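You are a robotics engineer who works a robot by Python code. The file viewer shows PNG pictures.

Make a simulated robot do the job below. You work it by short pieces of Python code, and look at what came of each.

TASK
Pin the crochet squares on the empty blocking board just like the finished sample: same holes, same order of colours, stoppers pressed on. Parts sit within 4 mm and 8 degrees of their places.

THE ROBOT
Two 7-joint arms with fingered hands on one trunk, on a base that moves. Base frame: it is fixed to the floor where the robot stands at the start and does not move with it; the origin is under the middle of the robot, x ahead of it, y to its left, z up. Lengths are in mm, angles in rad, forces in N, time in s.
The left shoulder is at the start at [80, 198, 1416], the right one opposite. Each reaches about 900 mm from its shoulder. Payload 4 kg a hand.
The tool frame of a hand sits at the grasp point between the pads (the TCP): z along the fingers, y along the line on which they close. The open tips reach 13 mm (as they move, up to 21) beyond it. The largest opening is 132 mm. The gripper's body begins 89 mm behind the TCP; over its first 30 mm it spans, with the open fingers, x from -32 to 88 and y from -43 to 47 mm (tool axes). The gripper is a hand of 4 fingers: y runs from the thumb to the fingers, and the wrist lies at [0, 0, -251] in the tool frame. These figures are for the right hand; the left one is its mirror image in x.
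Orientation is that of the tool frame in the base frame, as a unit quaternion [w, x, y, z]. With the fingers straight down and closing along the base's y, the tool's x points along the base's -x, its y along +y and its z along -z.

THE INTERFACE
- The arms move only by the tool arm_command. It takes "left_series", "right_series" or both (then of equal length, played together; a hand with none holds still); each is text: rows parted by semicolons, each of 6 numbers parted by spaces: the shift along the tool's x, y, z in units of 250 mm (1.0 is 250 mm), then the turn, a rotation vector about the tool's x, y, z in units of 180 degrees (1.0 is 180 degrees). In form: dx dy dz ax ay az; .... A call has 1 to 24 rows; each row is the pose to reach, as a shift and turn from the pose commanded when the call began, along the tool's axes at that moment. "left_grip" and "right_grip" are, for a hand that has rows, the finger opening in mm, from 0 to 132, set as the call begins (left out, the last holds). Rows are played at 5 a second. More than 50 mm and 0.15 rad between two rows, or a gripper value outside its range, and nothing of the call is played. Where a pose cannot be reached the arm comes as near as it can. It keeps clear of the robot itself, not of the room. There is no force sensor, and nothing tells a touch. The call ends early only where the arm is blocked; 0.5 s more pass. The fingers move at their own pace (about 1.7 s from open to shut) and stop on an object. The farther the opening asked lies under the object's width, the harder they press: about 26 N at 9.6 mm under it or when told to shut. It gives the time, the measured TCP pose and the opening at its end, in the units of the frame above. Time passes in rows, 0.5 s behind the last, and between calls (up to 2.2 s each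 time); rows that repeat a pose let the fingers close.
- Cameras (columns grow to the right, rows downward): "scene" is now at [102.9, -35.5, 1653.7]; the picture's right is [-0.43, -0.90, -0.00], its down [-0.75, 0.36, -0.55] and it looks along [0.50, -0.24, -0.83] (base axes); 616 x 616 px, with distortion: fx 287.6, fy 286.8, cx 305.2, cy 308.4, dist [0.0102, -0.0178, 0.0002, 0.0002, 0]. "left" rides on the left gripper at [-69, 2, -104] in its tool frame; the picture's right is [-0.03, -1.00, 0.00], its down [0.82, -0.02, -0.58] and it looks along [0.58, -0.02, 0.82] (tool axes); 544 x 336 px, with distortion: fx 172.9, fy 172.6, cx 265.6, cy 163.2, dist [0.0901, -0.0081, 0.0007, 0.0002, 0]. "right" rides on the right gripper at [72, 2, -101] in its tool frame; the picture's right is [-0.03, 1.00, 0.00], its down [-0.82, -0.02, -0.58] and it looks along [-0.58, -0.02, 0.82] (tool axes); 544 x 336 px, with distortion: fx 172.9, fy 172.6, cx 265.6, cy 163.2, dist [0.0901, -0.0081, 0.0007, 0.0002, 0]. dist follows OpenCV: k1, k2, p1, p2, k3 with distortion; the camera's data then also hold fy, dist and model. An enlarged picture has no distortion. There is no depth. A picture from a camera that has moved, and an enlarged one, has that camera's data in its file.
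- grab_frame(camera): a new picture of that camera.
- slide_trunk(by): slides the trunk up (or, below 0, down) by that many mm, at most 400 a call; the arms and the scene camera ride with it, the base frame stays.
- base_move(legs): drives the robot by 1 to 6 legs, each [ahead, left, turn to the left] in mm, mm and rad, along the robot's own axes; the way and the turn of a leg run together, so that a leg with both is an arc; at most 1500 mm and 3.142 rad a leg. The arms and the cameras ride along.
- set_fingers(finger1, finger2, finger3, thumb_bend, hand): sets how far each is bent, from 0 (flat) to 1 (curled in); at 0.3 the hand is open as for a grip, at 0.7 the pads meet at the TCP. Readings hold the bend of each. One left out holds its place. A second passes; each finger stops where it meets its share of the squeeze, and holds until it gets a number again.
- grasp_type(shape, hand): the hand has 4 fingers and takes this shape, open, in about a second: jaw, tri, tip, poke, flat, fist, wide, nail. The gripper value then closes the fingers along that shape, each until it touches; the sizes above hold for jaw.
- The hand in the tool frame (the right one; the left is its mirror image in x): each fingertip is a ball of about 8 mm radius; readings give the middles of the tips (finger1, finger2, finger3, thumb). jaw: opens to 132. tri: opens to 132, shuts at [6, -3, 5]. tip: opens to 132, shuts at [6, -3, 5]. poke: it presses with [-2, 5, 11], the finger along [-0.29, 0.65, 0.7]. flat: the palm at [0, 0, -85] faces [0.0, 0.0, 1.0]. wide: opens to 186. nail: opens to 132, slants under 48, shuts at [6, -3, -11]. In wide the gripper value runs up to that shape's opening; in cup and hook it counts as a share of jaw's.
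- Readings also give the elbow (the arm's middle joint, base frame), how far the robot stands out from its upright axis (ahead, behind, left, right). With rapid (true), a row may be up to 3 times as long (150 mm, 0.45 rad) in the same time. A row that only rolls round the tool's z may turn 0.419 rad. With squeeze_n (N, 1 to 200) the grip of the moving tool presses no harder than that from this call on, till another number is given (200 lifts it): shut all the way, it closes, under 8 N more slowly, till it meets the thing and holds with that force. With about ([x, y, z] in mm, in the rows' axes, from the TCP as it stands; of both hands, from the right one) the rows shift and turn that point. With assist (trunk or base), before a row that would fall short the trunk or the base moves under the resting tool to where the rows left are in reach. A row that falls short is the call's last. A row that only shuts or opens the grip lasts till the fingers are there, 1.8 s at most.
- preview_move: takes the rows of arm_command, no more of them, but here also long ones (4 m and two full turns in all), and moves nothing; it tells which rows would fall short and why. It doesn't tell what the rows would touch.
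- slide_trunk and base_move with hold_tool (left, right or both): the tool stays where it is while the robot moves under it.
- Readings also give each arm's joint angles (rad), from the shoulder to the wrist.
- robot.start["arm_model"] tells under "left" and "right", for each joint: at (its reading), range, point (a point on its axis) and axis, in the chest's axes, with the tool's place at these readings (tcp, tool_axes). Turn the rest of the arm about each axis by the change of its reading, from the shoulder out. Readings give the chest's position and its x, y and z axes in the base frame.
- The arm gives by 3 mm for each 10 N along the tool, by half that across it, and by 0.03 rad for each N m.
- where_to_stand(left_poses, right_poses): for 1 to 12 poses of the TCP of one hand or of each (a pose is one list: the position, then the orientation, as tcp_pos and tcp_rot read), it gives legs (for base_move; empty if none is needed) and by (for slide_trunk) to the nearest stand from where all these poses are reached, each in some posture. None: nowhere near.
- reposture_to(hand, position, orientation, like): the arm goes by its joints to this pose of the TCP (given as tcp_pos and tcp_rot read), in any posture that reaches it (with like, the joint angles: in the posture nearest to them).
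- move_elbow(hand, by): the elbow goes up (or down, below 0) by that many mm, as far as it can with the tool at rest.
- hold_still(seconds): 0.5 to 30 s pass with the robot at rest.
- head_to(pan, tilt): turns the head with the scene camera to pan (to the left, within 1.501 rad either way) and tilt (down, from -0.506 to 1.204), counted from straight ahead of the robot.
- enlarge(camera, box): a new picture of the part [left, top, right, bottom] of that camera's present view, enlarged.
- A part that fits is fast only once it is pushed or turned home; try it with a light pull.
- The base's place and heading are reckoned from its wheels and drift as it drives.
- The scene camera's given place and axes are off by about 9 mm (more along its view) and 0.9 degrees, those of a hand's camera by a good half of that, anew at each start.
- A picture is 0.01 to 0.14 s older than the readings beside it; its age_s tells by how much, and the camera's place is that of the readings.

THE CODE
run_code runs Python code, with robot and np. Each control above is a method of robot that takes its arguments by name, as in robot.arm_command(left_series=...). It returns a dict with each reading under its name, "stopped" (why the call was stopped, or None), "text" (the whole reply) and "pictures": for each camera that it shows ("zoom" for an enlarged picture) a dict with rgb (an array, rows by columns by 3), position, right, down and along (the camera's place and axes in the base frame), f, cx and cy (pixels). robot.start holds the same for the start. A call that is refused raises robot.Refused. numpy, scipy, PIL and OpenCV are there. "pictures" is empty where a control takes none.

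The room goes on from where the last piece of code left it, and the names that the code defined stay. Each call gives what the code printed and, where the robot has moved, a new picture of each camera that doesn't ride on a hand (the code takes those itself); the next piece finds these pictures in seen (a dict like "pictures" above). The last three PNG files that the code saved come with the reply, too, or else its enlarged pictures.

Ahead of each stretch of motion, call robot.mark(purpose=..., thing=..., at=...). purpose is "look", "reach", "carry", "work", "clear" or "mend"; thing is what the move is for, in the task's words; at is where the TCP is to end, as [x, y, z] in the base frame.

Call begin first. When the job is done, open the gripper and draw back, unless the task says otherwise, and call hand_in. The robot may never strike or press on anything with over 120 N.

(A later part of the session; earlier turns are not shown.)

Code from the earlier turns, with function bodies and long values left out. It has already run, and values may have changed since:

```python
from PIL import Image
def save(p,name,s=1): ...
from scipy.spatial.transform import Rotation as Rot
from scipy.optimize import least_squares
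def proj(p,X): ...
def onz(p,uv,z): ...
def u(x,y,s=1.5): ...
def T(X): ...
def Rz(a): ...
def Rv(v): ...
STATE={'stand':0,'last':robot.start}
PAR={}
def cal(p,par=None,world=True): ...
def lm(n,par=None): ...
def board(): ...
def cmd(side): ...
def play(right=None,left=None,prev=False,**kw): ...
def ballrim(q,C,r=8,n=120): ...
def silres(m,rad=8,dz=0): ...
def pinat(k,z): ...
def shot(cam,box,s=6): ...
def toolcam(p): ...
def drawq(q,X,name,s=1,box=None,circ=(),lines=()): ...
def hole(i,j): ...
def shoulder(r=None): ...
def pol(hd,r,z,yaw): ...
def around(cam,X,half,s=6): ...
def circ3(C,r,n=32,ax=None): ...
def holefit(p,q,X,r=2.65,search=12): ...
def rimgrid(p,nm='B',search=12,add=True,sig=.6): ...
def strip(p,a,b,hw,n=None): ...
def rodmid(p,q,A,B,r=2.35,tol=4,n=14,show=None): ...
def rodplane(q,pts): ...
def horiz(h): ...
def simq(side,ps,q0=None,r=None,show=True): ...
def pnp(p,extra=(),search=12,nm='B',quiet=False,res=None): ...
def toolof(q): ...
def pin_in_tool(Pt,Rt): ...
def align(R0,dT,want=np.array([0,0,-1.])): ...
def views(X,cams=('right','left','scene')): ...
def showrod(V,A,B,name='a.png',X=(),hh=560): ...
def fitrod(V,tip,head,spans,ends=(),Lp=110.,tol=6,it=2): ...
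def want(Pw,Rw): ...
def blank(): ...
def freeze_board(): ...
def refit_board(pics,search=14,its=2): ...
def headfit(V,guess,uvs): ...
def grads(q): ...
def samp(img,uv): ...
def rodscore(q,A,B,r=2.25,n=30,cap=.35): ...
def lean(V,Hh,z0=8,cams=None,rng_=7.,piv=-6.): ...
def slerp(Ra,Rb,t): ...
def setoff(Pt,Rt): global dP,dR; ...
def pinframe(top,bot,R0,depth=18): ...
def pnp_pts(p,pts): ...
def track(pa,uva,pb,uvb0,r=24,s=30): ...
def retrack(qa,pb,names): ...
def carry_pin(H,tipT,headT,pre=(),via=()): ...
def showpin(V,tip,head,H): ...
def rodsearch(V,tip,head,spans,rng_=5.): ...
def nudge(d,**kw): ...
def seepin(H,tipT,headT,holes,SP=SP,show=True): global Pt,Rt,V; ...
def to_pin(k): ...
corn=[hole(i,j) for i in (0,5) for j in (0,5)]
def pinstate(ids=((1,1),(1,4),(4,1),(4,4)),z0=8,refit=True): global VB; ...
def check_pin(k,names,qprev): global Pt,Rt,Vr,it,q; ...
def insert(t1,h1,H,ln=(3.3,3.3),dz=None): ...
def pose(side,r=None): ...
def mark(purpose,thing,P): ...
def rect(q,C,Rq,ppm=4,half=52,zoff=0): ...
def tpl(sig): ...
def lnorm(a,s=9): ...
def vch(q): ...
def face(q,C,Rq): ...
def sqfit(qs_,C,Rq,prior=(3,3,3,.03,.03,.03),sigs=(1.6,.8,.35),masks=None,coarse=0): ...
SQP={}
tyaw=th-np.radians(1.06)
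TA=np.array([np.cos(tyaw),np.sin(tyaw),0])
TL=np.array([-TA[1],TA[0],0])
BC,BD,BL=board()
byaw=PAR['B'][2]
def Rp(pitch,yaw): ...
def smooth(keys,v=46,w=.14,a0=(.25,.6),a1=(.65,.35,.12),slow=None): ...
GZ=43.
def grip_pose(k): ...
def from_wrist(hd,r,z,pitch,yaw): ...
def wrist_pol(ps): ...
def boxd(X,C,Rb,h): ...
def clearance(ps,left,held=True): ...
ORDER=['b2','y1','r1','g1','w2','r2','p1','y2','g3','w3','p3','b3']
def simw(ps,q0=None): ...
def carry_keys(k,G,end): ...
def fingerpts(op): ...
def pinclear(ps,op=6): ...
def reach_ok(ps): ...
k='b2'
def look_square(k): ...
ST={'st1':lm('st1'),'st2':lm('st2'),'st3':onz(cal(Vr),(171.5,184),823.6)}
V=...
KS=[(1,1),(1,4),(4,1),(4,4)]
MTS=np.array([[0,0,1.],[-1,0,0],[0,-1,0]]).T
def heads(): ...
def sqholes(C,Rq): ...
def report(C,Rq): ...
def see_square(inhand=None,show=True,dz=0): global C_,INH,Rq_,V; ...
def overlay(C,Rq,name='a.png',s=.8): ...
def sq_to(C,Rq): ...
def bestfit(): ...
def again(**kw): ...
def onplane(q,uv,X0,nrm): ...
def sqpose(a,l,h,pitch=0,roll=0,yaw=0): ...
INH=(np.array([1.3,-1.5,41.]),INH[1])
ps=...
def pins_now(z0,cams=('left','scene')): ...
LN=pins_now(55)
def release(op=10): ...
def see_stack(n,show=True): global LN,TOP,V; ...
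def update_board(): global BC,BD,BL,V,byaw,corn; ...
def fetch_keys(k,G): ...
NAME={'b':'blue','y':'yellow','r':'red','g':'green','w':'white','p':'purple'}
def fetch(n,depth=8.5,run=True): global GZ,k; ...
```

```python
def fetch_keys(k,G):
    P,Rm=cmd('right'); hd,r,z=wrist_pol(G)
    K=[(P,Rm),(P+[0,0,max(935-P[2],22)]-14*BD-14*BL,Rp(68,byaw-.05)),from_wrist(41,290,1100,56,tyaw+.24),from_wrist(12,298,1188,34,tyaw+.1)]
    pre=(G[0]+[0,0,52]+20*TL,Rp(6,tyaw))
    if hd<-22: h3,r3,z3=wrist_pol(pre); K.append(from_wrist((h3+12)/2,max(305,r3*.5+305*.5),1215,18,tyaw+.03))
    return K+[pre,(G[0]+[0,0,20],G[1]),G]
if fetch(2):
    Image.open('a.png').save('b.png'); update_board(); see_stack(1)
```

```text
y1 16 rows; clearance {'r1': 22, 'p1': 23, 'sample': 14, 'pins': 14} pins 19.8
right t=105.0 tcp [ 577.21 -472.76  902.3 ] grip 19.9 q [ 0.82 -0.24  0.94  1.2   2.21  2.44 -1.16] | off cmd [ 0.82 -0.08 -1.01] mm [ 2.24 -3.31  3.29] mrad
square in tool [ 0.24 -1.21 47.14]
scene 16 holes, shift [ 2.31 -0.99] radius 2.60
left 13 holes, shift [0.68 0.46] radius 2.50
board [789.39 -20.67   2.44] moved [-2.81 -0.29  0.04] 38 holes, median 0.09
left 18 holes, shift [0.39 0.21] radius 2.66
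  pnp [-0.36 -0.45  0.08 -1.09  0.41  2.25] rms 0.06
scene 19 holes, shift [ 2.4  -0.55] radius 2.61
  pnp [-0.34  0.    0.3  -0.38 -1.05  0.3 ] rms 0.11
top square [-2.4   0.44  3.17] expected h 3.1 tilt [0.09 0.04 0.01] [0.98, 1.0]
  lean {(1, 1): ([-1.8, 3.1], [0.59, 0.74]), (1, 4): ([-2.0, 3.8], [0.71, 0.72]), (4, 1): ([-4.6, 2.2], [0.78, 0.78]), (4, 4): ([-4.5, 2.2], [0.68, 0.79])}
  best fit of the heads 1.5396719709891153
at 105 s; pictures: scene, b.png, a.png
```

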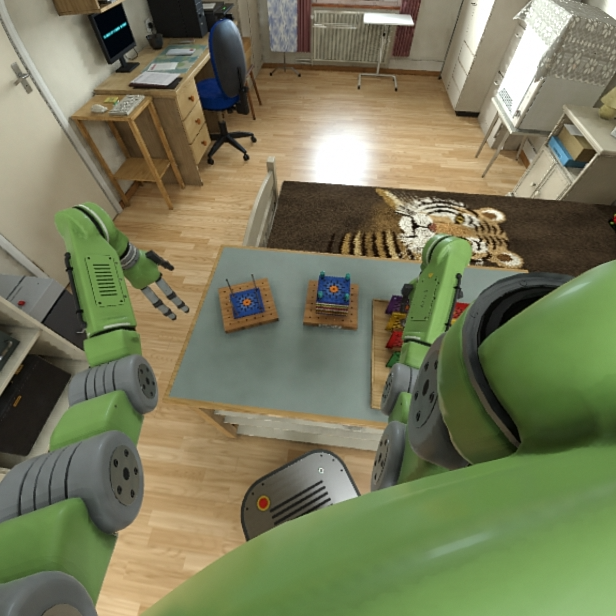

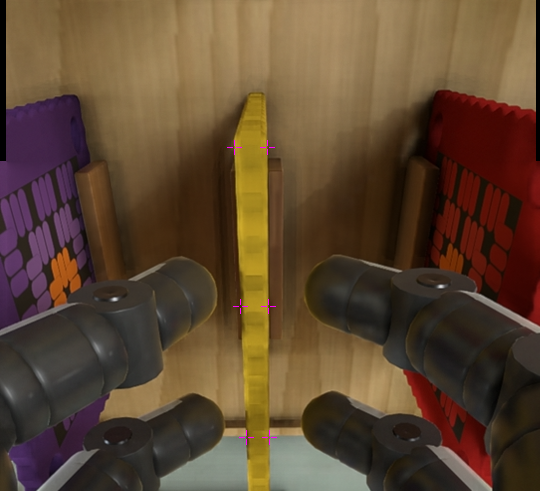

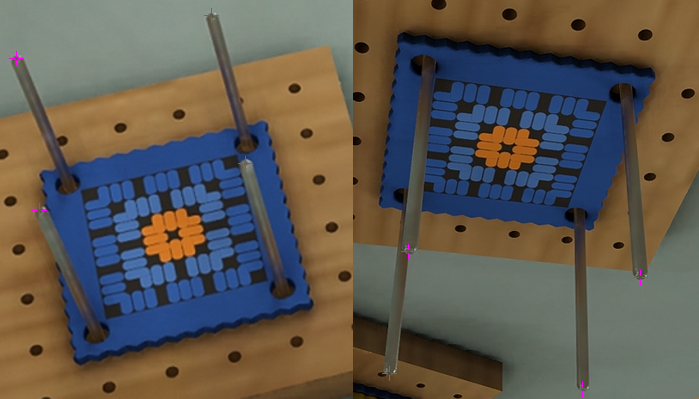

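```python
FAR=[(4,1),(4,4)];NEAR=[(1,1),(1,4)];PITCH=7.
def pair_pose(ks,gap,pitch=PITCH,roll=0.,yaw=None):
    """square pose with the holes ks centred over their pins, their lower rims gap above the heads"""
    h=heads()
    if yaw is None:
        d=(h[(4,4)]-h[(4,1)])+(h[(1,4)]-h[(1,1)]); yaw=np.arctan2(-d[0],d[1])
    Rq=Rz(yaw)@Rv([0,np.radians(pitch),0])@Rv([np.radians(roll),0,0]); s=sqholes(np.zeros(3),Rq)
    return np.mean([h[k]-s[k] for k in ks],0)+[0,0,gap],Rq
INH0=[np.array([1.,-1.7,0]),INH[1]]
def carry(n,zc,xc=0.,gap=7.,pose_=None):
    global INH
    r=play([cmd('right')],right_grip=0); print(r['right_fingertips'])
    INH=(np.array([INH0[0][0]+xc+1.5,INH0[0][1],zc-.3]),MTS@Rv([0,.012,0]))
    end=sq_to(*(pose_ or pair_pose(FAR,gap))); ps=smooth(carry_keys(k,cmd('right'),end),v=49,w=.148)
    if len(ps)<24: ps.append(ps[-1])
    full=[cmd('right')]+ps; print(len(ps),clearance(full,ORDER[n:]),pinclear(full))
    if len(ps)>24 or not reach_ok(ps): return False
    mark('carry',NAME[k[0]]+' square',end[0]); play(ps); again(); return True
carry(2,47.1,.24)
```

```text
right t=106.6 tcp [ 577.31 -472.76  902.2 ] grip 2.8 q [ 0.82 -0.24  0.94  1.2   2.21  2.44 -1.16] | off cmd [ 0.92 -0.08 -1.11] mm [ 2.24 -3.31  3.29] mrad
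[[17.9, 7.9, 5.2], [-17.9, 7.7, 4.3], [-18.0, -8.0, 4.4], [17.5, -8.1, 4.6]]
19 {'r1': 24, 'sample': 24, 'pins': -5} 9.5
right t=111.2 tcp [740.89 -16.89 936.6 ] grip 2.8 q [-0.52 -0.06  0.04  1.51  1.44  0.8   1.35] | off cmd [2.27 1.04 0.45] mm [-0.67 -3.13 -2.09] mrad
left 18 holes, shift [0.84 2.38] radius 2.66
  pnp [-0.12 -0.86 -0.52 -0.2  -0.46  0.83] rms 0.09
scene 11 holes, shift [ 2.45 -0.51] radius 2.62
  pnp [-0.36  0.09  0.46 -0.24 -1.09  0.31] rms 0.06
square [ -3.75   2.92 109.28] tilt deg [0.7  6.19 0.36] [0.95, 0.92] in cmd tool [ 2.   -1.27 47.  ]
  hole-pin {(1, 1): [-1.9, -0.5, 15.0], (1, 4): [-2.1, -1.1, 16.0], (4, 1): [0.5, 1.0, 6.6], (4, 4): [-0.0, 1.1, 7.6]}
at 111 s; pictures: scene, a.png
```

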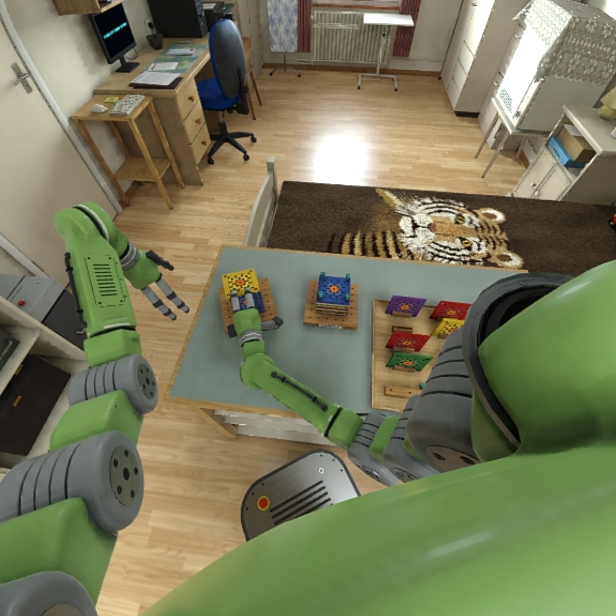

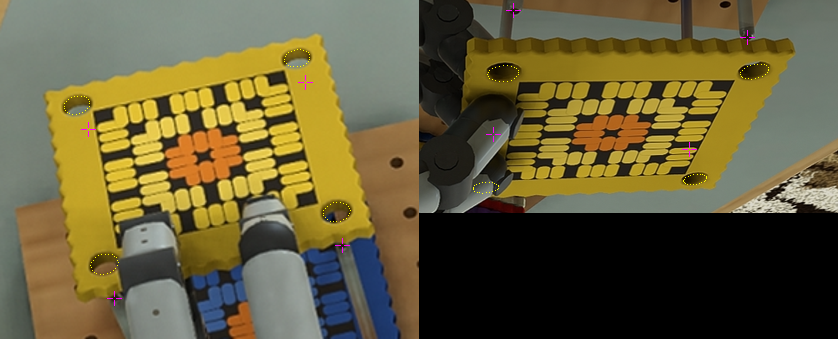

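```python
def thread(depth=8.,pitch=PITCH):
    A=lambda g:pair_pose(FAR,g,pitch); B=lambda g:pair_pose(NEAR,g,pitch); dh=78*np.sin(np.radians(pitch))
    mid=lambda a,b,t:(a[0]+(b[0]-a[0])*t,a[1])
    seq=[A(2.5),A(-2.5),mid(A(4-dh),B(4),.6),B(1.2),B(-3.5),B(-depth)]
    ps=[sq_to(*s) for s in seq]; mark('work',NAME[k[0]]+' square',ps[-1][0]); play(ps); again()
thread()
```

```text
right t=112.9 tcp [741.49 -17.99 912.6 ] grip 2.8 q [-0.51 -0.03  0.02  1.45  1.39  0.79  1.42] | off cmd [ 0.87 -0.99 -0.14] mm [ 1.19 -1.97  2.56] mrad
left 12 holes, shift [0.87 2.63] radius 2.67
  pnp [ 0.05 -0.61 -0.42  0.58 -0.99  0.62] rms 0.07
scene 13 holes, shift [ 2.5  -0.53] radius 2.62
  pnp [-0.18  0.03  0.22 -0.31 -1.25  0.18] rms 0.11
square [-2.63  2.22 85.39] tilt deg [-0.09  7.09  0.29] [0.95, 0.91] in cmd tool [ 3.26 -1.3  46.14]
  hole-pin {(1, 1): [-0.7, -1.2, -7.7], (1, 4): [-1.0, -1.7, -7.8], (4, 1): [1.5, 0.2, -17.4], (4, 4): [1.0, 0.3, -17.5]}
at 113 s; pictures: scene, a.png
```

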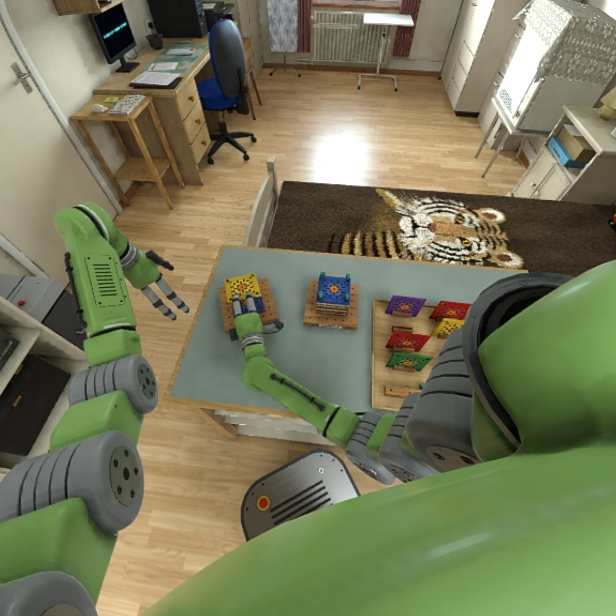

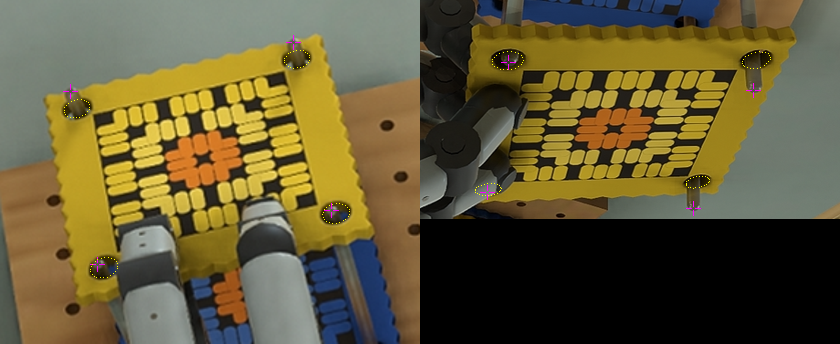

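```python
def lowest(n,zc,pitch,op=10,margin=2.):
    """lowest height of the square's centre with the opened lower finger clear of board and stack"""
    g=(op+16)/2-8; J=np.array([[8+g,5],[24.5+g*.9,-7-g*.2],[38+g*.5,-39],[33,-89]]); rad=[8.3,8.6,10,11]; p=np.radians(pitch); need=0
    for i in range(3):
        for t in np.linspace(0,1,12):
            y,z=J[i]+(J[i+1]-J[i])*t; rr=rad[i]+(rad[i+1]-rad[i])*t+margin; back=(zc-z)*np.cos(p)+y*np.sin(p); down=y*np.cos(p)-(zc-z)*np.sin(p)
            for edge,top in ((49+1.5,6.08*(n-1)),(85-2,0),(999,-20)):
                dx=max(back-edge,0)
                if dx<rr: need=max(need,top+down+np.sqrt(rr*rr-dx*dx))
    return need
print([round(lowest(n,46.5,10),1) for n in range(1,13)],[round(lowest(n,48,12,8),1) for n in (10,11,12)])
def lower(n,pitch=10.,pull=(-5.3,-1.2),ln=(-4.6,0.),op=10):
    h1=lowest(n,INH[0][2],pitch,op); c=Rz(-byaw)@(C_-BC); h0=c[2]; print('release height',round(h1,1))
    at=lambda h:np.array(ln)*(h+7)/102+[.3,0]
    seq=[(*(c[:2]*.4+.6*np.array(pull)),h0-3,PITCH),(*pull,max(h0-8,h1),PITCH+.5)] if pull is not None else []
    hs=seq[-1][2] if seq else h0; m=max(1,int(np.ceil((hs-h1)/14)))
    for t in list(np.arange(1,m+1)/(m+.35))+[1]:
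        h=hs+(h1-hs)*t; seq.append((*at(h),h,PITCH+(pitch-PITCH)*t))
    ps=[sq_to(*sqpose(*x)) for x in seq]; mark('work',NAME[k[0]]+' square',ps[-1][0]); play(ps); again(show=False)
def release(op=10):
    P,Rm=cmd('right'); ps=[(P-Rm[:,2]*d+[0,0,z],Rm) for d,z in ((0,0),(2,0),(10,1),(24,6))]
    mark('clear',NAME[k[0]]+' square',ps[-1][0]); return play(ps,right_grip=op)
lower(2); LN=pins_now(55); r=release(); see_stack(2)
```

```text
[np.float64(35.5), np.float64(35.5), np.float64(38.1), np.float64(44.2), np.float64(50.3), np.float64(56.4), np.float64(62.5), np.float64(68.5), np.float64(74.6), np.float64(80.7), np.float64(86.8), np.float64(92.9)] [np.float64(76.1), np.float64(82.2), np.float64(88.2)]
release height 35.6
right t=114.4 tcp [744.19 -20.39 866.3 ] grip 2.8 q [-0.5   0.04 -0.04  1.31  1.32  0.79  1.55] | off cmd [ 2.17 -1.46  1.02] mm [ 3.58 -1.65 -1.87] mrad
left 11 holes, shift [0.55 2.67] radius 2.66
  pnp [-0.06 -0.79 -0.43  0.15 -0.47  0.78] rms 0.07
scene 15 holes, shift [ 2.59 -0.4 ] radius 2.63
  pnp [-0.29  0.13  0.33 -0.15 -1.21  0.27] rms 0.17
square [-0.34  0.31 35.64] tilt deg [ 0.21 10.04 -0.23] [0.95, 0.91] in cmd tool [ 2.94 -1.57 47.39]
  hole-pin {(1, 1): [1.3, -2.7, -55.6], (1, 4): [1.8, -3.3, -55.4], (4, 1): [3.0, -2.1, -69.2], (4, 4): [3.2, -2.0, -69.0]}
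  lean {(1, 1): ([-1.8, -0.6], [0.7, 0.83]), (1, 4): ([-1.6, 0.0], [0.72, 0.81]), (4, 1): ([-4.5, 2.1], [0.79, 0.79]), (4, 4): ([-4.5, 2.2], [0.66, 0.77])}
right t=116.3 tcp [719.79 -20.39 877.5 ] grip 9.1 q [-0.56 -0.04 -0.01  1.41  1.37  0.84  1.47] | off cmd [ 1.39 -0.71  2.04] mm [ 2.62  1.42 -0.79] mrad
left 16 holes, shift [1.02 2.3 ] radius 2.67
  pnp [-0.24 -0.58 -0.41  0.48 -0.37  0.78] rms 0.17
scene 16 holes, shift [ 2.47 -0.44] radius 2.62
  pnp [-0.32  0.04  0.3  -0.29 -1.11  0.4 ] rms 0.12
top square [-2.06  0.54  9.13] expected h 9.2 tilt [ 0.23  0.08 -0.13] [0.93, 0.83]
  lean {(1, 1): ([-0.3, -0.4], [0.67, 0.8]), (1, 4): ([3.9, -0.2], [0.72, 0.73]), (4, 1): ([-4.6, 2.2], [0.78, 0.73]), (4, 4): ([-4.6, 2.2], [0.67, 0.75])}
  best fit of the heads 4.672874303768411
at 116 s; pictures: scene, a.png
```

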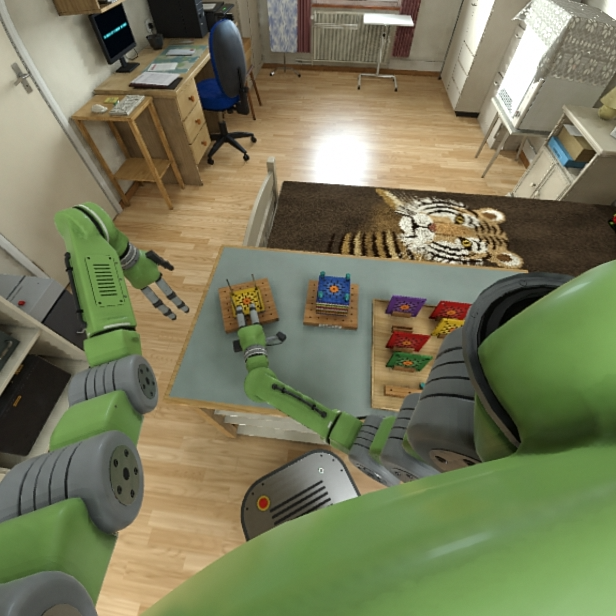

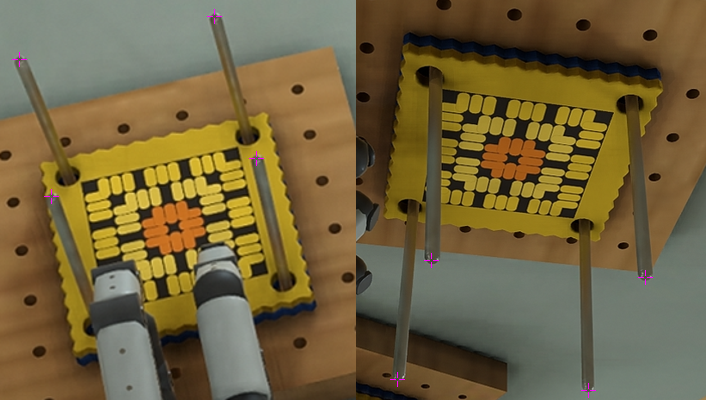

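```python
PITCH=8.
def plan_groups():
    h=heads(); G=[]; need=False
    for pr in (FAR,NEAR):
        if abs(np.linalg.norm((h[pr[1]]-h[pr[0]])[:2])-78)>2.6: need=True
    roll=3.6 if need else 0.
    yaws=[]
    for pr in (FAR,NEAR):
        d=h[pr[1]]-h[pr[0]]; yw=np.arctan2(-d[0],d[1]); yaws.append(yw)
    ym=(np.mean(yaws)+byaw*.5)/1.5
    for pr,yw in zip((FAR,NEAR),yaws):
        yw=yw+np.clip(ym-yw,-.012,.012)
        if abs(np.linalg.norm((h[pr[1]]-h[pr[0]])[:2])-78)>2.6: G+=[([pr[0]],yw),([pr[1]],yw)]
        else: G.append((pr,yw))
    return G,roll
def gpose(g,roll,gap,ref='low'):
    C,Rq=pair_pose(g[0],0,PITCH,roll,g[1]); s=sqholes(C,Rq); h=heads(); d=[s[k][2]-h[k][2] for k in g[0]]
    return C+[0,0,gap-(min(d) if ref=='low' else max(d))],Rq
def thread_seq(depth=8.):
    G,roll=plan_groups(); seq=[]
    for i,g in enumerate(G):
        a=gpose(g,roll,2.2 if i==0 else 1.6)
        if seq:
            p=seq[-1]; dist=np.linalg.norm((a[0]-p[0])[:2])
            if dist>3: seq.append((p[0]+(a[0]-p[0])*[.75,.75,.55],slerp(p[1],a[1],.75)))
        seq+=[a,gpose(g,roll,-2.8,'high')]
    seq.append(gpose(G[-1],roll,-depth,'high')); return seq
def thread(depth=8.):
    seq=thread_seq(depth); print('  steps',[np.round(Rz(-byaw)@(s[0]-BC),1).tolist() for s in seq])
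    ps=[sq_to(*s) for s in seq]; mark('work',NAME[k[0]]+' square',ps[-1][0]); play(ps); again()
def look_square(k):
    global SQT
    Vr=shot('right',[215,20,320,190],3); q=cal(Vr); C=SQP[k][0]; Pt,Rt=toolof(q); SQT=Rt.T@(C-Pt)
    drawq(q,[C+[0,0,49]+s*TL+t*TA for s in(-49,-18,18,49) for t in(-3,3)],'b.png',.7); print('square in tool',SQT); STATE['pick_%s'%k]=Vr
def hover():
    G,roll=plan_groups(); print('groups',[(g[0],round(np.degrees(g[1]-byaw),1)) for g in G],'roll',roll); return gpose(G[0],roll,6.5)
INH0[0]=np.array([1.2,-1.5,0])
if fetch(3,9): update_board(); see_stack(2); hover()
```

```text
r1 17 rows; clearance {'g1': 21, 'sample': 14, 'pins': 9} pins 20.6
right t=120.8 tcp [ 518.61 -451.05  901.6 ] grip 19.9 q [ 0.87 -0.45  0.96  1.44  2.13  2.54 -1.28] | off cmd [-0.14 -1.5  -1.26] mm [ 1.12 -1.66 -2.27] mrad
square in tool [ 0.67 -0.32 47.34]
scene 16 holes, shift [ 2.26 -1.06] radius 2.62
left 13 holes, shift [1.21 2.77] radius 2.53
board [789.29 -20.61   2.45] moved [-0.09  0.06  0.01] 37 holes, median 0.04
left 18 holes, shift [0.31 4.09] radius 2.66
  pnp [ 0.19 -1.48 -0.57 -0.26 -0.84  1.37] rms 0.09
scene 19 holes, shift [ 2.4  -0.99] radius 2.60
  pnp [-0.24  0.18  0.   -0.44 -1.09  0.32] rms 0.11
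top square [-2.04  0.52  9.14] expected h 9.2 tilt [ 0.18  0.15 -0.12] [0.92, 1.0]
  lean {(1, 1): ([-0.2, -0.4], [0.67, 0.79]), (1, 4): ([4.0, -0.3], [0.75, 0.78]), (4, 1): ([-4.5, 2.2], [0.78, 0.72]), (4, 4): ([-4.4, 2.2], [0.66, 0.74])}
  best fit of the heads 4.66333768202883
groups [([(4, 1), (4, 4)], np.float64(-0.7)), ([(1, 1), (1, 4)], np.float64(-2.4))] roll 0.0
at 121 s; pictures: scene, b.png, a.png
```

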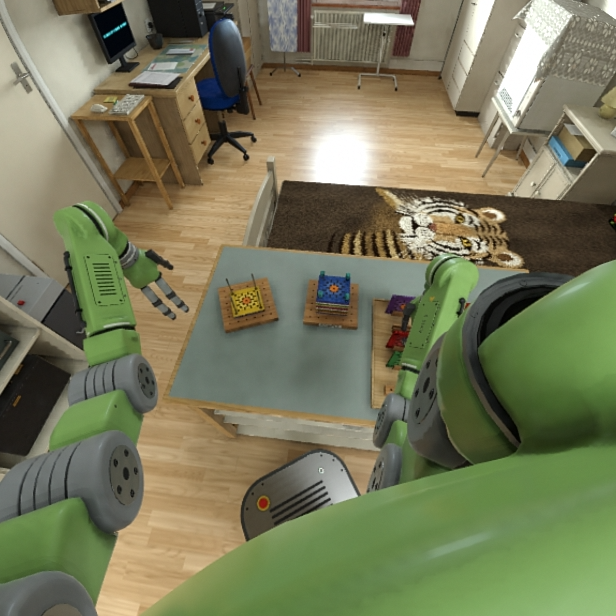

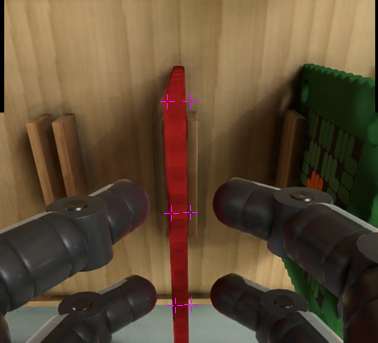

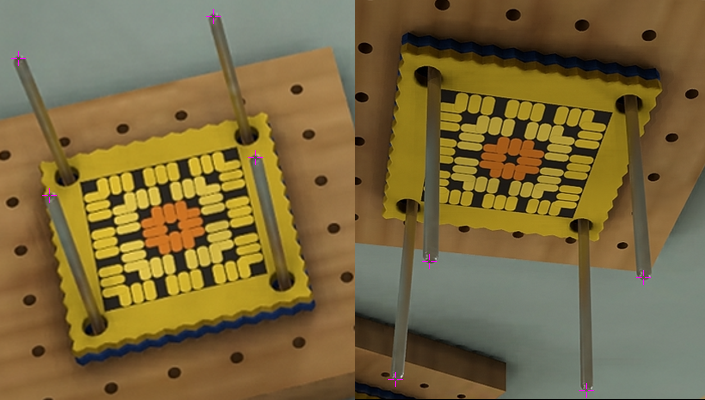

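```python
carry(3,SQT[2]-.3,SQT[0],pose_=hover())
```

```text
groups [([(4, 1), (4, 4)], np.float64(-0.7)), ([(1, 1), (1, 4)], np.float64(-2.4))] roll 0.0
right t=122.2 tcp [ 519.31 -450.85  901.5 ] grip 2.8 q [ 0.87 -0.45  0.96  1.44  2.13  2.54 -1.28] | off cmd [ 0.56 -1.3  -1.36] mm [ 1.12 -1.66 -2.27] mrad
[[18.2, 7.7, 4.7], [-17.7, 8.2, 4.4], [-17.3, -8.3, 4.4], [17.5, -8.4, 4.3]]
19 {'g1': 24, 'pins': -4} 7.5
right t=127.0 tcp [740.59 -16.39 939.7 ] grip 3.0 q [-0.52 -0.11  0.15  1.49  1.49  0.82  1.28] | off cmd [ 1.72 -0.29  2.38] mm [ 3.24 -0.43  4.59] mrad
left 18 holes, shift [2.11 1.82] radius 2.65
  pnp [-0.17 -0.37 -0.9   0.43 -1.57  1.82] rms 0.10
scene 10 holes, shift [ 2.34 -0.97] radius 2.59
  pnp [-0.25  0.17  0.24 -0.41 -1.1   0.14] rms 0.06
square [ -3.31   4.52 111.42] tilt deg [ 0.13  7.44 -0.4 ] [0.95, 0.91] in cmd tool [ 1.54 -3.05 46.89]
  hole-pin {(1, 1): [-3.5, 5.2, 18.4], (1, 4): [-7.2, 5.1, 18.6], (4, 1): [0.2, 2.0, 8.3], (4, 4): [0.7, 2.1, 8.5]}
at 127 s; pictures: scene, a.png
```

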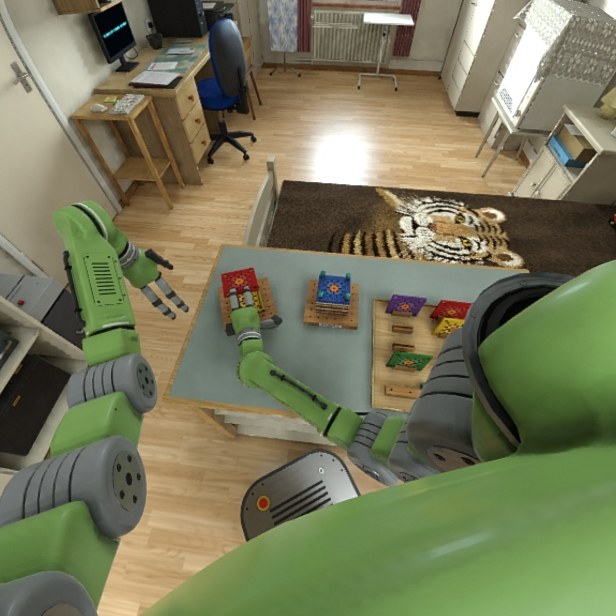

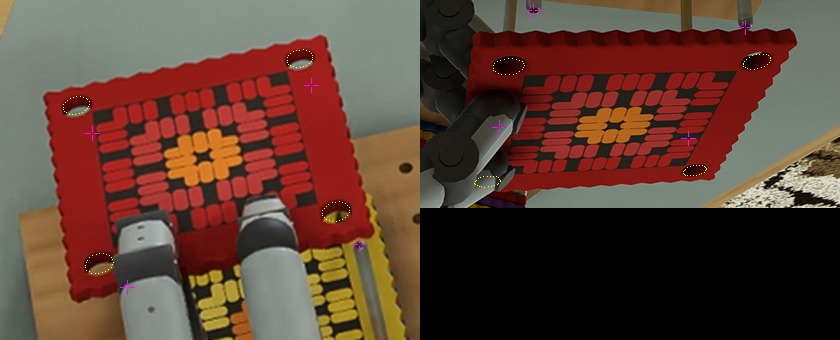

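```python
def debias():
    global INH
    c=INH[0].copy(); c[0]+=1.1; c[1]=.4*c[1]+.6*-1.5; INH=(c,INH[1])
def thread_seq(depth=8.):
    G,roll=plan_groups(); seq=[]
    for i,g in enumerate(G):
        a=gpose(g,roll,2.4 if len(G)==2 or i==0 else 1.8)
        if seq:
            p=seq[-1]; dist=np.linalg.norm((a[0]-p[0])[:2])
            if dist>3: seq.append((p[0]+(a[0]-p[0])*[.8,.8,.6],slerp(p[1],a[1],.8)))
        seq+=[a,gpose(g,roll,-3.2 if len(G)==2 else -2.6,'high')]
    seq.append(gpose(G[-1],roll,-depth,'high')); return seq
debias(); thread()
```

```text
steps [[-3.7, 2.7, 105.8], [-3.7, 2.7, 100.2], [0.8, -1.1, 97.0], [2.0, -2.0, 94.9], [2.0, -2.0, 89.3], [2.0, -2.0, 84.5]]
right t=128.6 tcp [745.49 -20.49 913.3 ] grip 3.0 q [-0.52 -0.05  0.11  1.4   1.41  0.86  1.37] | off cmd [ 0.87 -0.85  1.47] mm [-2.57  2.72 -0.57] mrad
left 14 holes, shift [1.82 2.  ] radius 2.67
  pnp [-0.29 -0.41 -0.92  0.37 -1.06  2.08] rms 0.23
scene 13 holes, shift [ 2.24 -0.93] radius 2.58
  pnp [-0.33  0.24 -0.18 -0.33 -0.88  0.2 ] rms 0.06
square [ 1.19 -2.26 85.03] tilt deg [-0.22  8.08 -2.61] [0.94, 0.9] in cmd tool [ 2.93 -2.49 46.07]
  hole-pin {(1, 1): [-0.4, -0.1, -7.2], (1, 4): [-1.1, -0.2, -7.7], (4, 1): [3.1, -6.3, -18.1], (4, 4): [6.6, -6.2, -18.7]}
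at 129 s; pictures: scene, a.png
```

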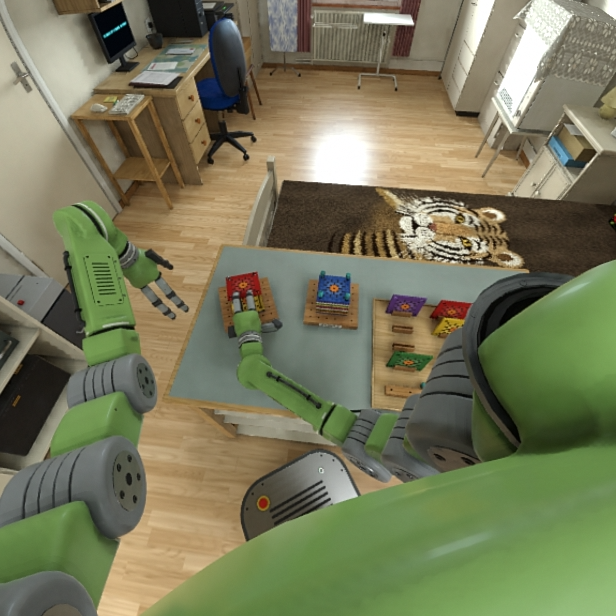

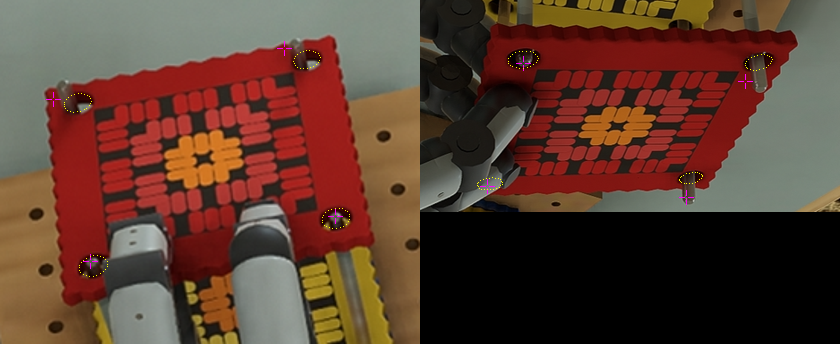

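```python
def lower(n,pitch=10.,xy=(0.,0.),op=10):
    h1=lowest(n,INH[0][2],pitch,op); c=Rz(-byaw)@(C_-BC); h0=c[2]; yw=Rot.from_matrix(Rz(-byaw)@Rq_).as_rotvec()
    m=max(2,int(np.ceil((h0-h1)/13))+1); sp=np.ones(m); sp[0]=.7; sp[-1]=.45; seq=[]
    for t in np.cumsum(sp)/sp.sum():
        f=min(1,t*1.8); seq.append((*(c[:2]+(np.array(xy)-c[:2])*f),h0+(h1-h0)*t,np.degrees(yw[1])+(pitch-np.degrees(yw[1]))*t,np.degrees(yw[0])*(1-f),yw[2]*(1-f)))
    ps=[sq_to(*sqpose(*x)) for x in seq]; print('release height',round(h1,1)); mark('work',NAME[k[0]]+' square',ps[-1][0]); play(ps)
def flat(n):
    C,Rq=TOP; return abs(C[2]-BC[2]-(6.08*n-3))<1.2 and Rq[2,2]>np.cos(np.radians(1.5))
def finish(n,depth=9,**kw):
    lower(n,**kw); release(kw.get('op',10)); see_stack(n)
    if flat(n) and n<12 and fetch(n+1,depth): update_board(); see_stack(n); return True
    return False
finish(3)
```

```text
release height 38.5
right t=129.9 tcp [745.79 -22.69 867.3 ] grip 3.0 q [-0.49 -0.    0.03  1.29  1.32  0.76  1.58] | off cmd [ 2.39 -3.16  0.39] mm [ 4.61 -2.9   1.58] mrad
right t=132.0 tcp [720.89 -21.59 879.5 ] grip 9.9 q [-0.55 -0.09  0.07  1.39  1.37  0.83  1.49] | off cmd [ 1.12 -1.1   2.5 ] mm [ 4.61 -2.9   1.58] mrad
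left 12 holes, shift [1.7  2.08] radius 2.66
  pnp [-0.19 -0.66 -0.82 -0.2  -1.3   2.04] rms 0.09
scene 17 holes, shift [ 2.24 -0.92] radius 2.59
  pnp [-0.14  0.33 -0.27 -0.22 -1.04  0.14] rms 0.17
top square [-1.98  0.59 15.14] expected h 15.2 tilt [ 0.16  0.04 -0.09] [0.98, 0.83]
  lean {(1, 1): ([-0.3, -0.2], [0.62, 0.78]), (1, 4): ([-0.4, -0.3], [0.74, 0.75]), (4, 1): ([-4.5, 0.4], [0.8, 0.79]), (4, 4): ([0.4, -0.1], [0.65, 0.77])}
  best fit of the heads 2.3237693368864445
g1 17 rows; clearance {'sample': 14, 'pins': 8} pins 16.5
right t=136.8 tcp [ 460.52 -425.84  903.1 ] grip 19.9 q [ 0.93 -0.65  0.93  1.66  2.14  2.53 -1.33] | off cmd [-0.59  0.63  0.15] mm [ 5.55 -1.07  0.51] mrad
square in tool [ 0.69 -0.78 47.29]
scene 16 holes, shift [ 2.25 -0.95] radius 2.62
left 13 holes, shift [-2.62  0.34] radius 2.51
board [789.24 -20.58   2.48] moved [-0.06  0.03  0.03] 37 holes, median 0.07
left 15 holes, shift [-2.51 -0.01] radius 2.67
  pnp [ 0.42  0.13  0.04  0.4   1.29 -0.67] rms 0.06
scene 19 holes, shift [ 2.42 -0.93] radius 2.60
  pnp [-0.15  0.27 -0.03 -0.2  -1.19 -0.22] rms 0.12
top square [-1.98  0.57 15.15] expected h 15.2 tilt [ 0.12  0.08 -0.11] [0.97, 1.0]
  lean {(1, 1): ([-0.2, -0.4], [0.62, 0.78]), (1, 4): ([-0.4, -0.3], [0.73, 0.78]), (4, 1): ([-4.5, 0.4], [0.78, 0.79]), (4, 4): ([0.2, -0.2], [0.63, 0.77])}
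  best fit of the heads 2.35485466072558
at 137 s; pictures: scene, b.png, a.png
```

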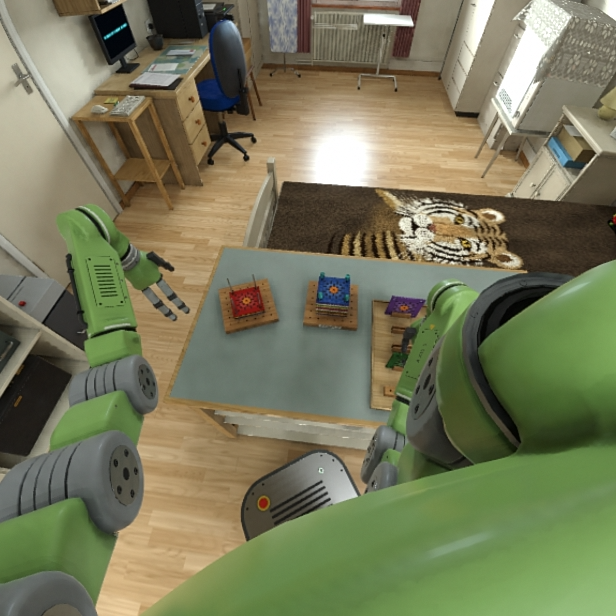

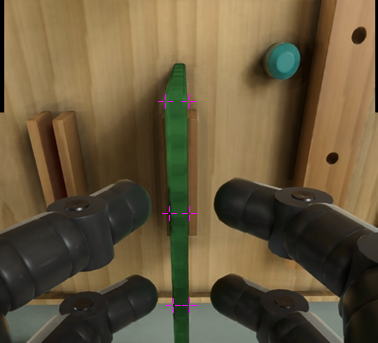

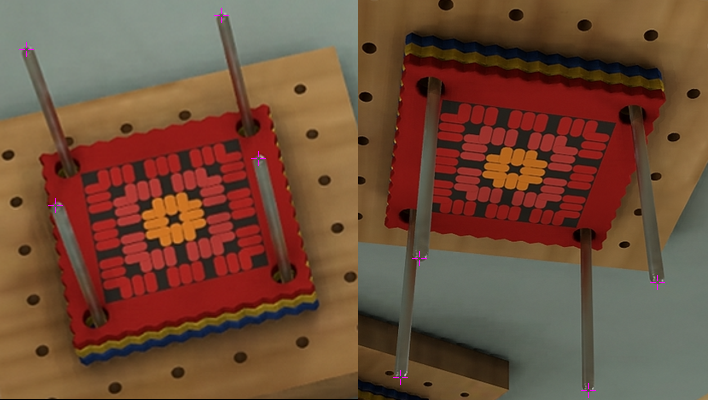

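```python
_sqfit=sqfit
def sqfit(*a,**kw):
    global QL
    o=_sqfit(*a,**kw); QL=o[2]; return o
_pnp=pnp; _rim=rimgrid
import io,contextlib
def pnp(*a,**kw):
    with contextlib.redirect_stdout(io.StringIO()): return _pnp(*a,**kw)
def brief(r,side):
    P,Rm=pose(side,r); print(' t=%.1f tcp %s grip %.1f'%(r['time'],P,r[side+'_gripper_width']))
def put(n,depth=8.):
    tgt=hover()
    if not carry(n,SQT[2]-.3,SQT[0],pose_=tgt): return False
    if min(QL)<.75 or np.linalg.norm(C_-tgt[0])>5.5: print('CHECK hover'); return False
    debias(); last=thread_seq(depth)[-1]; thread(depth); Image.open('a.png').save('c.png')
    e=np.degrees(Rot.from_matrix(last[1].T@Rq_).magnitude()); print('  off plan',C_-last[0],round(e,1),'deg')
    if min(QL)<.7 or abs(C_[2]-last[0][2])>2.2 or e>1.8: print('CHECK threading'); return False
    return True
put(4) and finish(4)
```

```text
groups [([(4, 1), (4, 4)], np.float64(-2.8)), ([(1, 1), (1, 4)], np.float64(-0.5))] roll 0.0
 t=138.1 tcp [ 460.52 -425.84  902.9 ] grip 2.0
[[18.5, 8.4, 4.2], [-18.4, 8.0, 4.8], [-18.0, -7.1, 4.7], [18.3, -7.6, 5.1]]
20 {'pins': -4} 3.6
 t=142.9 tcp [741.59 -14.69 938.2 ] grip 1.5
square [ -3.13   3.63 109.89] tilt deg [-0.08  7.49 -2.42] [0.93, 0.89] in cmd tool [ 1.84 -1.25 44.82]
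  hole-pin {(1, 1): [-4.7, 5.7, 17.2], (1, 4): [-1.2, 5.6, 16.8], (4, 1): [-1.0, 1.6, 7.0], (4, 4): [-2.5, 2.2, 6.7]}
  steps [[-1.3, 2.0, 105.8], [-1.3, 2.0, 100.2], [-0.2, -0.7, 94.9], [-0.2, -0.7, 89.3], [-0.2, -0.7, 84.5]]
 t=144.3 tcp [743.99 -19.19 912.3 ] grip 1.5
square [ 0.84  0.37 83.4 ] tilt deg [ 0.09  7.87 -0.53] [0.94, 0.9] in cmd tool [ 1.87 -0.4  45.99]
  hole-pin {(1, 1): [0.6, 1.1, -9.3], (1, 4): [1.5, 1.1, -9.2], (4, 1): [4.2, -0.4, -19.9], (4, 4): [0.2, 0.2, -19.9]}
  off plan [ 1.    1.1  -1.14] 0.1 deg
release height 44.7
 t=145.5 tcp [744.59 -21.79 875.3 ] grip 1.5
 t=147.4 tcp [721.19 -23.59 886.4 ] grip 8.0
top square [ 0.65 -2.06 21.13] expected h 21.3 tilt [0.12 0.01 0.02] [0.99, 0.84]
  lean {(1, 1): ([0.9, -0.2], [0.72, 0.7]), (1, 4): ([1.0, -0.3], [0.74, 0.71]), (4, 1): ([2.7, -0.4], [0.78, 0.77]), (4, 4): ([3.4, 0.2], [0.65, 0.78])}
  best fit of the heads 1.2410262497237572
w2 20 rows; clearance {'sample': 16, 'pins': 7} pins 17.6
 t=152.5 tcp [ 410.   -556.13  900.2 ] grip 19.9
square in tool [ 1.62 -2.14 46.26]
board [789.23 -20.46   2.48] moved [-0.    0.12  0.  ] 35 holes, median 0.12
top square [ 0.67 -2.05 21.09] expected h 21.3 tilt [0.08 0.03 0.02] [1.0, 1.0]
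  lean {(1, 1): ([-0.3, -0.2], [0.66, 0.68]), (1, 4): ([-0.2, -0.2], [0.71, 0.7]), (4, 1): ([2.8, -0.4], [0.78, 0.78]), (4, 4): ([3.5, 0.1], [0.66, 0.77])}
  best fit of the heads 1.848629303970796
at 152 s; pictures: scene, c.png, b.png, a.png
```

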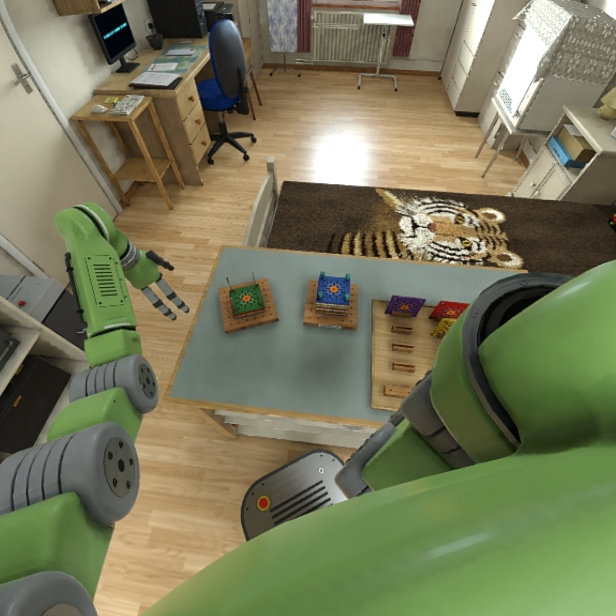

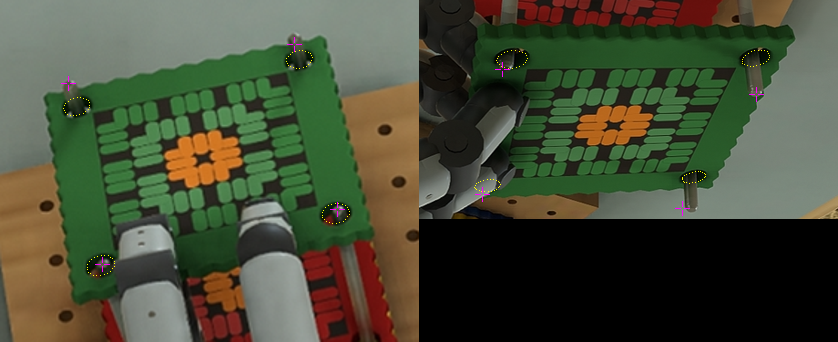

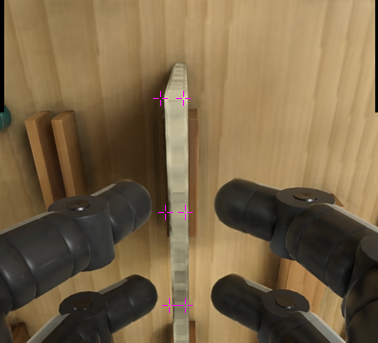

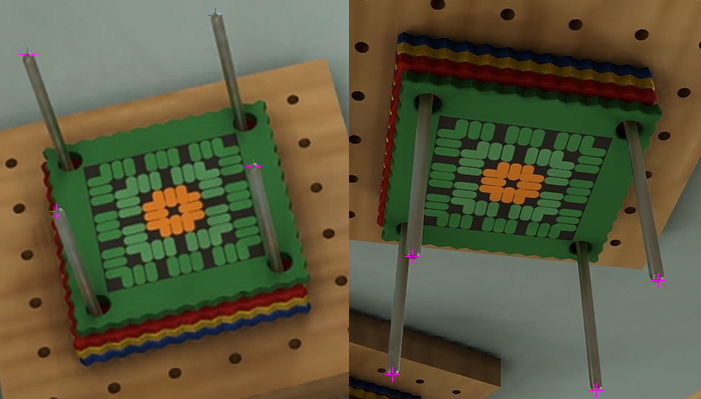

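```python
put(5) and finish(5,xy=(0,1.2))
```

```text
groups [([(4, 1), (4, 4)], np.float64(-0.2)), ([(1, 1), (1, 4)], np.float64(-0.2))] roll 0.0
 t=153.8 tcp [ 410.1  -555.23  901.1 ] grip 2.1
[[18.0, 9.2, 4.8], [-18.4, 8.7, 5.3], [-17.4, -7.1, 4.8], [17.4, -7.4, 4.6]]
22 {'pins': -4} 5.2
 t=159.0 tcp [747.89 -19.49 936.1 ] grip 2.5
square [  2.61  -0.29 106.92] tilt deg [ 0.86  7.79 -0.42] [0.92, 0.91] in cmd tool [ 4.63  1.62 44.77]
  hole-pin {(1, 1): [2.5, 0.2, 13.7], (1, 4): [3.0, 0.3, 14.8], (4, 1): [-1.2, -0.2, 3.1], (4, 4): [-1.3, -0.6, 4.2]}
  steps [[3.9, 0.0, 105.8], [3.9, 0.0, 100.2], [0.7, -0.3, 97.0], [-0.1, -0.4, 94.9], [-0.1, -0.4, 89.3], [-0.1, -0.4, 84.5]]
 t=160.5 tcp [744.99 -20.39 914.2 ] grip 2.5
square [-0.47  0.   85.51] tilt deg [-0.26  7.68 -0.01] [0.93, 0.91] in cmd tool [ 5.36 -1.17 44.3 ]
  hole-pin {(1, 1): [-0.3, 0.2, -7.1], (1, 4): [-0.4, 0.3, -7.4], (4, 1): [-4.0, 0.3, -17.5], (4, 4): [-4.7, -0.1, -17.9]}
  off plan [-0.36  0.37  0.96] 0.5 deg
release height 52.5
 t=161.7 tcp [744.99 -17.19 882.8 ] grip 2.5
 t=163.9 tcp [722.09 -18.09 893.3 ] grip 10.8
top square [-2.72  2.07 27.09] expected h 27.4 tilt [0.22 0.08 0.48] [0.98, 0.83]
  lean {(1, 1): ([-1.3, 1.8], [0.65, 0.84]), (1, 4): ([-2.1, 0.6], [0.7, 0.6]), (4, 1): ([-3.2, 1.6], [0.77, 0.7]), (4, 4): ([-4.4, 1.6], [0.69, 0.69])}
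  best fit of the heads 1.2943985783573586
r2 19 rows; clearance {'y2': 21, 'sample': 15, 'pins': 6} pins 12.0
 t=168.9 tcp [ 582.58 -628.76  902.6 ] grip 20.8
square in tool [-1.41  0.28 46.99]
board [789.37 -20.62   2.43] moved [ 0.14 -0.16 -0.05] 34 holes, median 0.09
top square [-2.72  2.06 27.08] expected h 27.4 tilt [0.19 0.13 0.47] [0.97, 1.0]
  lean {(1, 1): ([-1.3, 1.7], [0.58, 0.84]), (1, 4): ([-2.0, 0.4], [0.74, 0.83]), (4, 1): ([-3.2, 1.6], [0.75, 0.7]), (4, 4): ([-4.3, 1.6], [0.67, 0.68])}
  best fit of the heads 1.2987713467182522
at 169 s; pictures: scene, c.png, b.png, a.png
```

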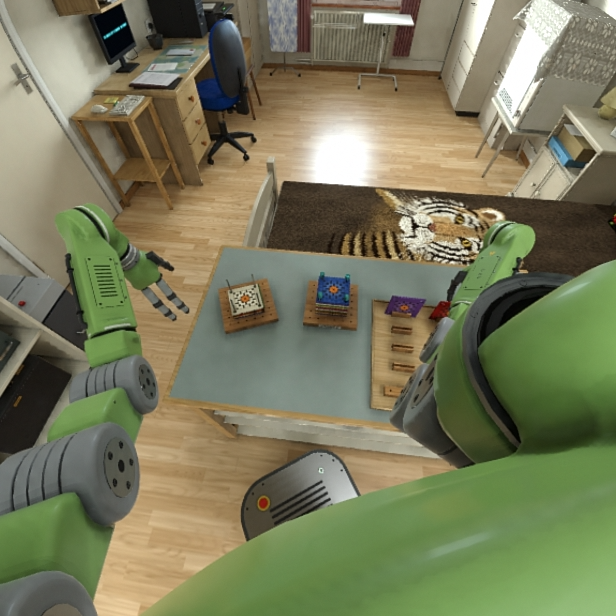

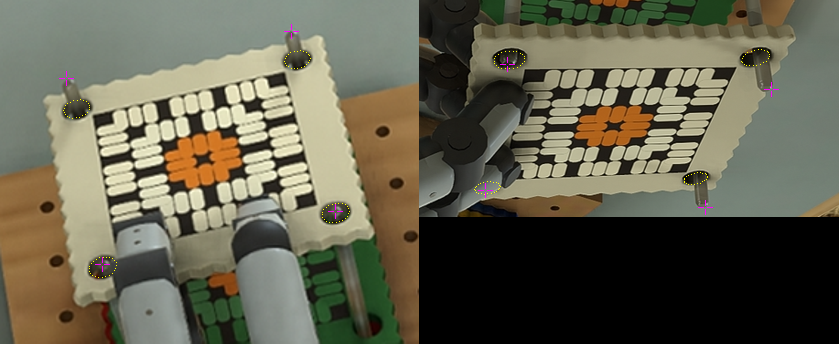

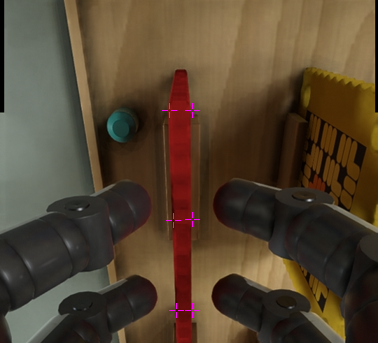

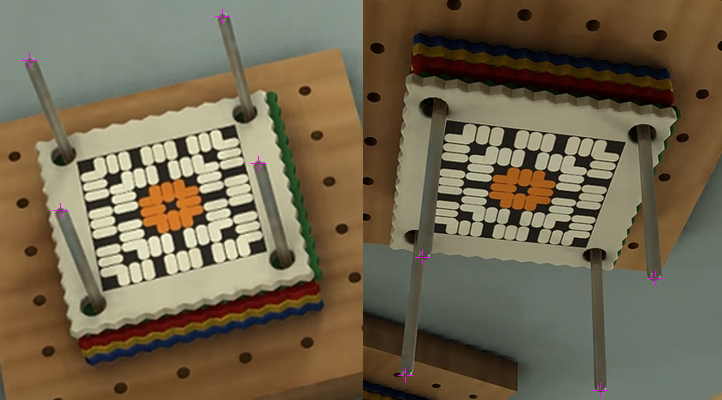

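```python
ST['st4']=onz(cal(STATE['pick_r2']),u(119.5,128,.7),823.6); print(T(ST['st4']))
def hover():
    G,roll=plan_groups(); print('groups',[(g[0],round(float(np.degrees(g[1]-byaw)),1)) for g in G],'roll',roll); return gpose(G[0],roll,7.5)
put(6) and finish(6,xy=(.8,.2))
```

```text
[ 796.62 -408.93  823.6 ]
groups [([(4, 1), (4, 4)], 0.4), ([(1, 1), (1, 4)], 0.4)] roll 0.0
 t=170.4 tcp [ 581.98 -628.36  901.9 ] grip 4.2
[[17.6, 8.9, 4.0], [-17.9, 9.2, 3.9], [-18.1, -6.8, 3.4], [18.2, -7.3, 3.3]]
21 {'y2': 24, 'pins': -3} 9.3
 t=175.6 tcp [740.29 -23.99 939.2 ] grip 4.2
square [ -4.35   1.38 110.83] tilt deg [-0.36  7.41  0.44] [0.95, 0.94] in cmd tool [ 1.22 -1.26 45.1 ]
  hole-pin {(1, 1): [-2.8, -0.7, 18.1], (1, 4): [-2.8, 0.7, 17.7], (4, 1): [-1.5, -0.0, 8.0], (4, 4): [-1.0, 0.1, 7.6]}
  steps [[-3.0, 1.3, 105.8], [-3.0, 1.3, 100.2], [-1.6, 1.3, 94.9], [-1.6, 1.3, 89.3], [-1.6, 1.3, 84.5]]
 t=177.1 tcp [743.79 -19.99 912.6 ] grip 4.2
square [-0.51  3.77 83.68] tilt deg [-0.27  7.93  0.39] [0.95, 0.95] in cmd tool [-0.09 -0.68 46.29]
  hole-pin {(1, 1): [1.0, 1.7, -8.7], (1, 4): [1.1, 3.2, -9.1], (4, 1): [2.3, 2.3, -19.5], (4, 4): [2.8, 2.5, -19.8]}
  off plan [ 0.96  2.47 -0.87] 0.3 deg
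release height 56.6
 t=178.2 tcp [745.89 -22.39 887.  ] grip 4.1
 t=180.1 tcp [720.59 -23.39 898.6 ] grip 10.1
top square [-3.22  1.39 32.88] expected h 33.5 tilt [ 0.13  0.   -0.76] [0.96, 0.81]
  lean {(1, 1): ([-4.0, -0.6], [0.72, 0.81]), (1, 4): ([-0.2, -0.3], [0.8, 0.81]), (4, 1): ([-4.5, -0.0], [0.8, 0.8]), (4, 4): ([-4.4, 2.0], [0.68, 0.79])}
  best fit of the heads 2.5309818433706455
p1 16 rows; clearance {'sample': 14, 'pins': 7} pins 15.7
 t=184.6 tcp [ 635.21 -495.27  903.4 ] grip 21.1
square in tool [ 1.8   0.21 48.24]
board [789.39 -20.68   2.43] moved [ 0.02 -0.07  0.  ] 37 holes, median 0.12
top square [-3.2   1.4  32.86] expected h 33.5 tilt [ 0.12  0.03 -0.76] [0.95, 1.0]
  lean {(1, 1): ([-3.9, -0.6], [0.68, 0.8]), (1, 4): ([-0.2, -0.2], [0.78, 0.8]), (4, 1): ([-4.4, 0.0], [0.79, 0.81]), (4, 4): ([-4.3, 2.0], [0.67, 0.78])}
  best fit of the heads 2.434828786491546
at 185 s; pictures: scene, c.png, b.png, a.png
```

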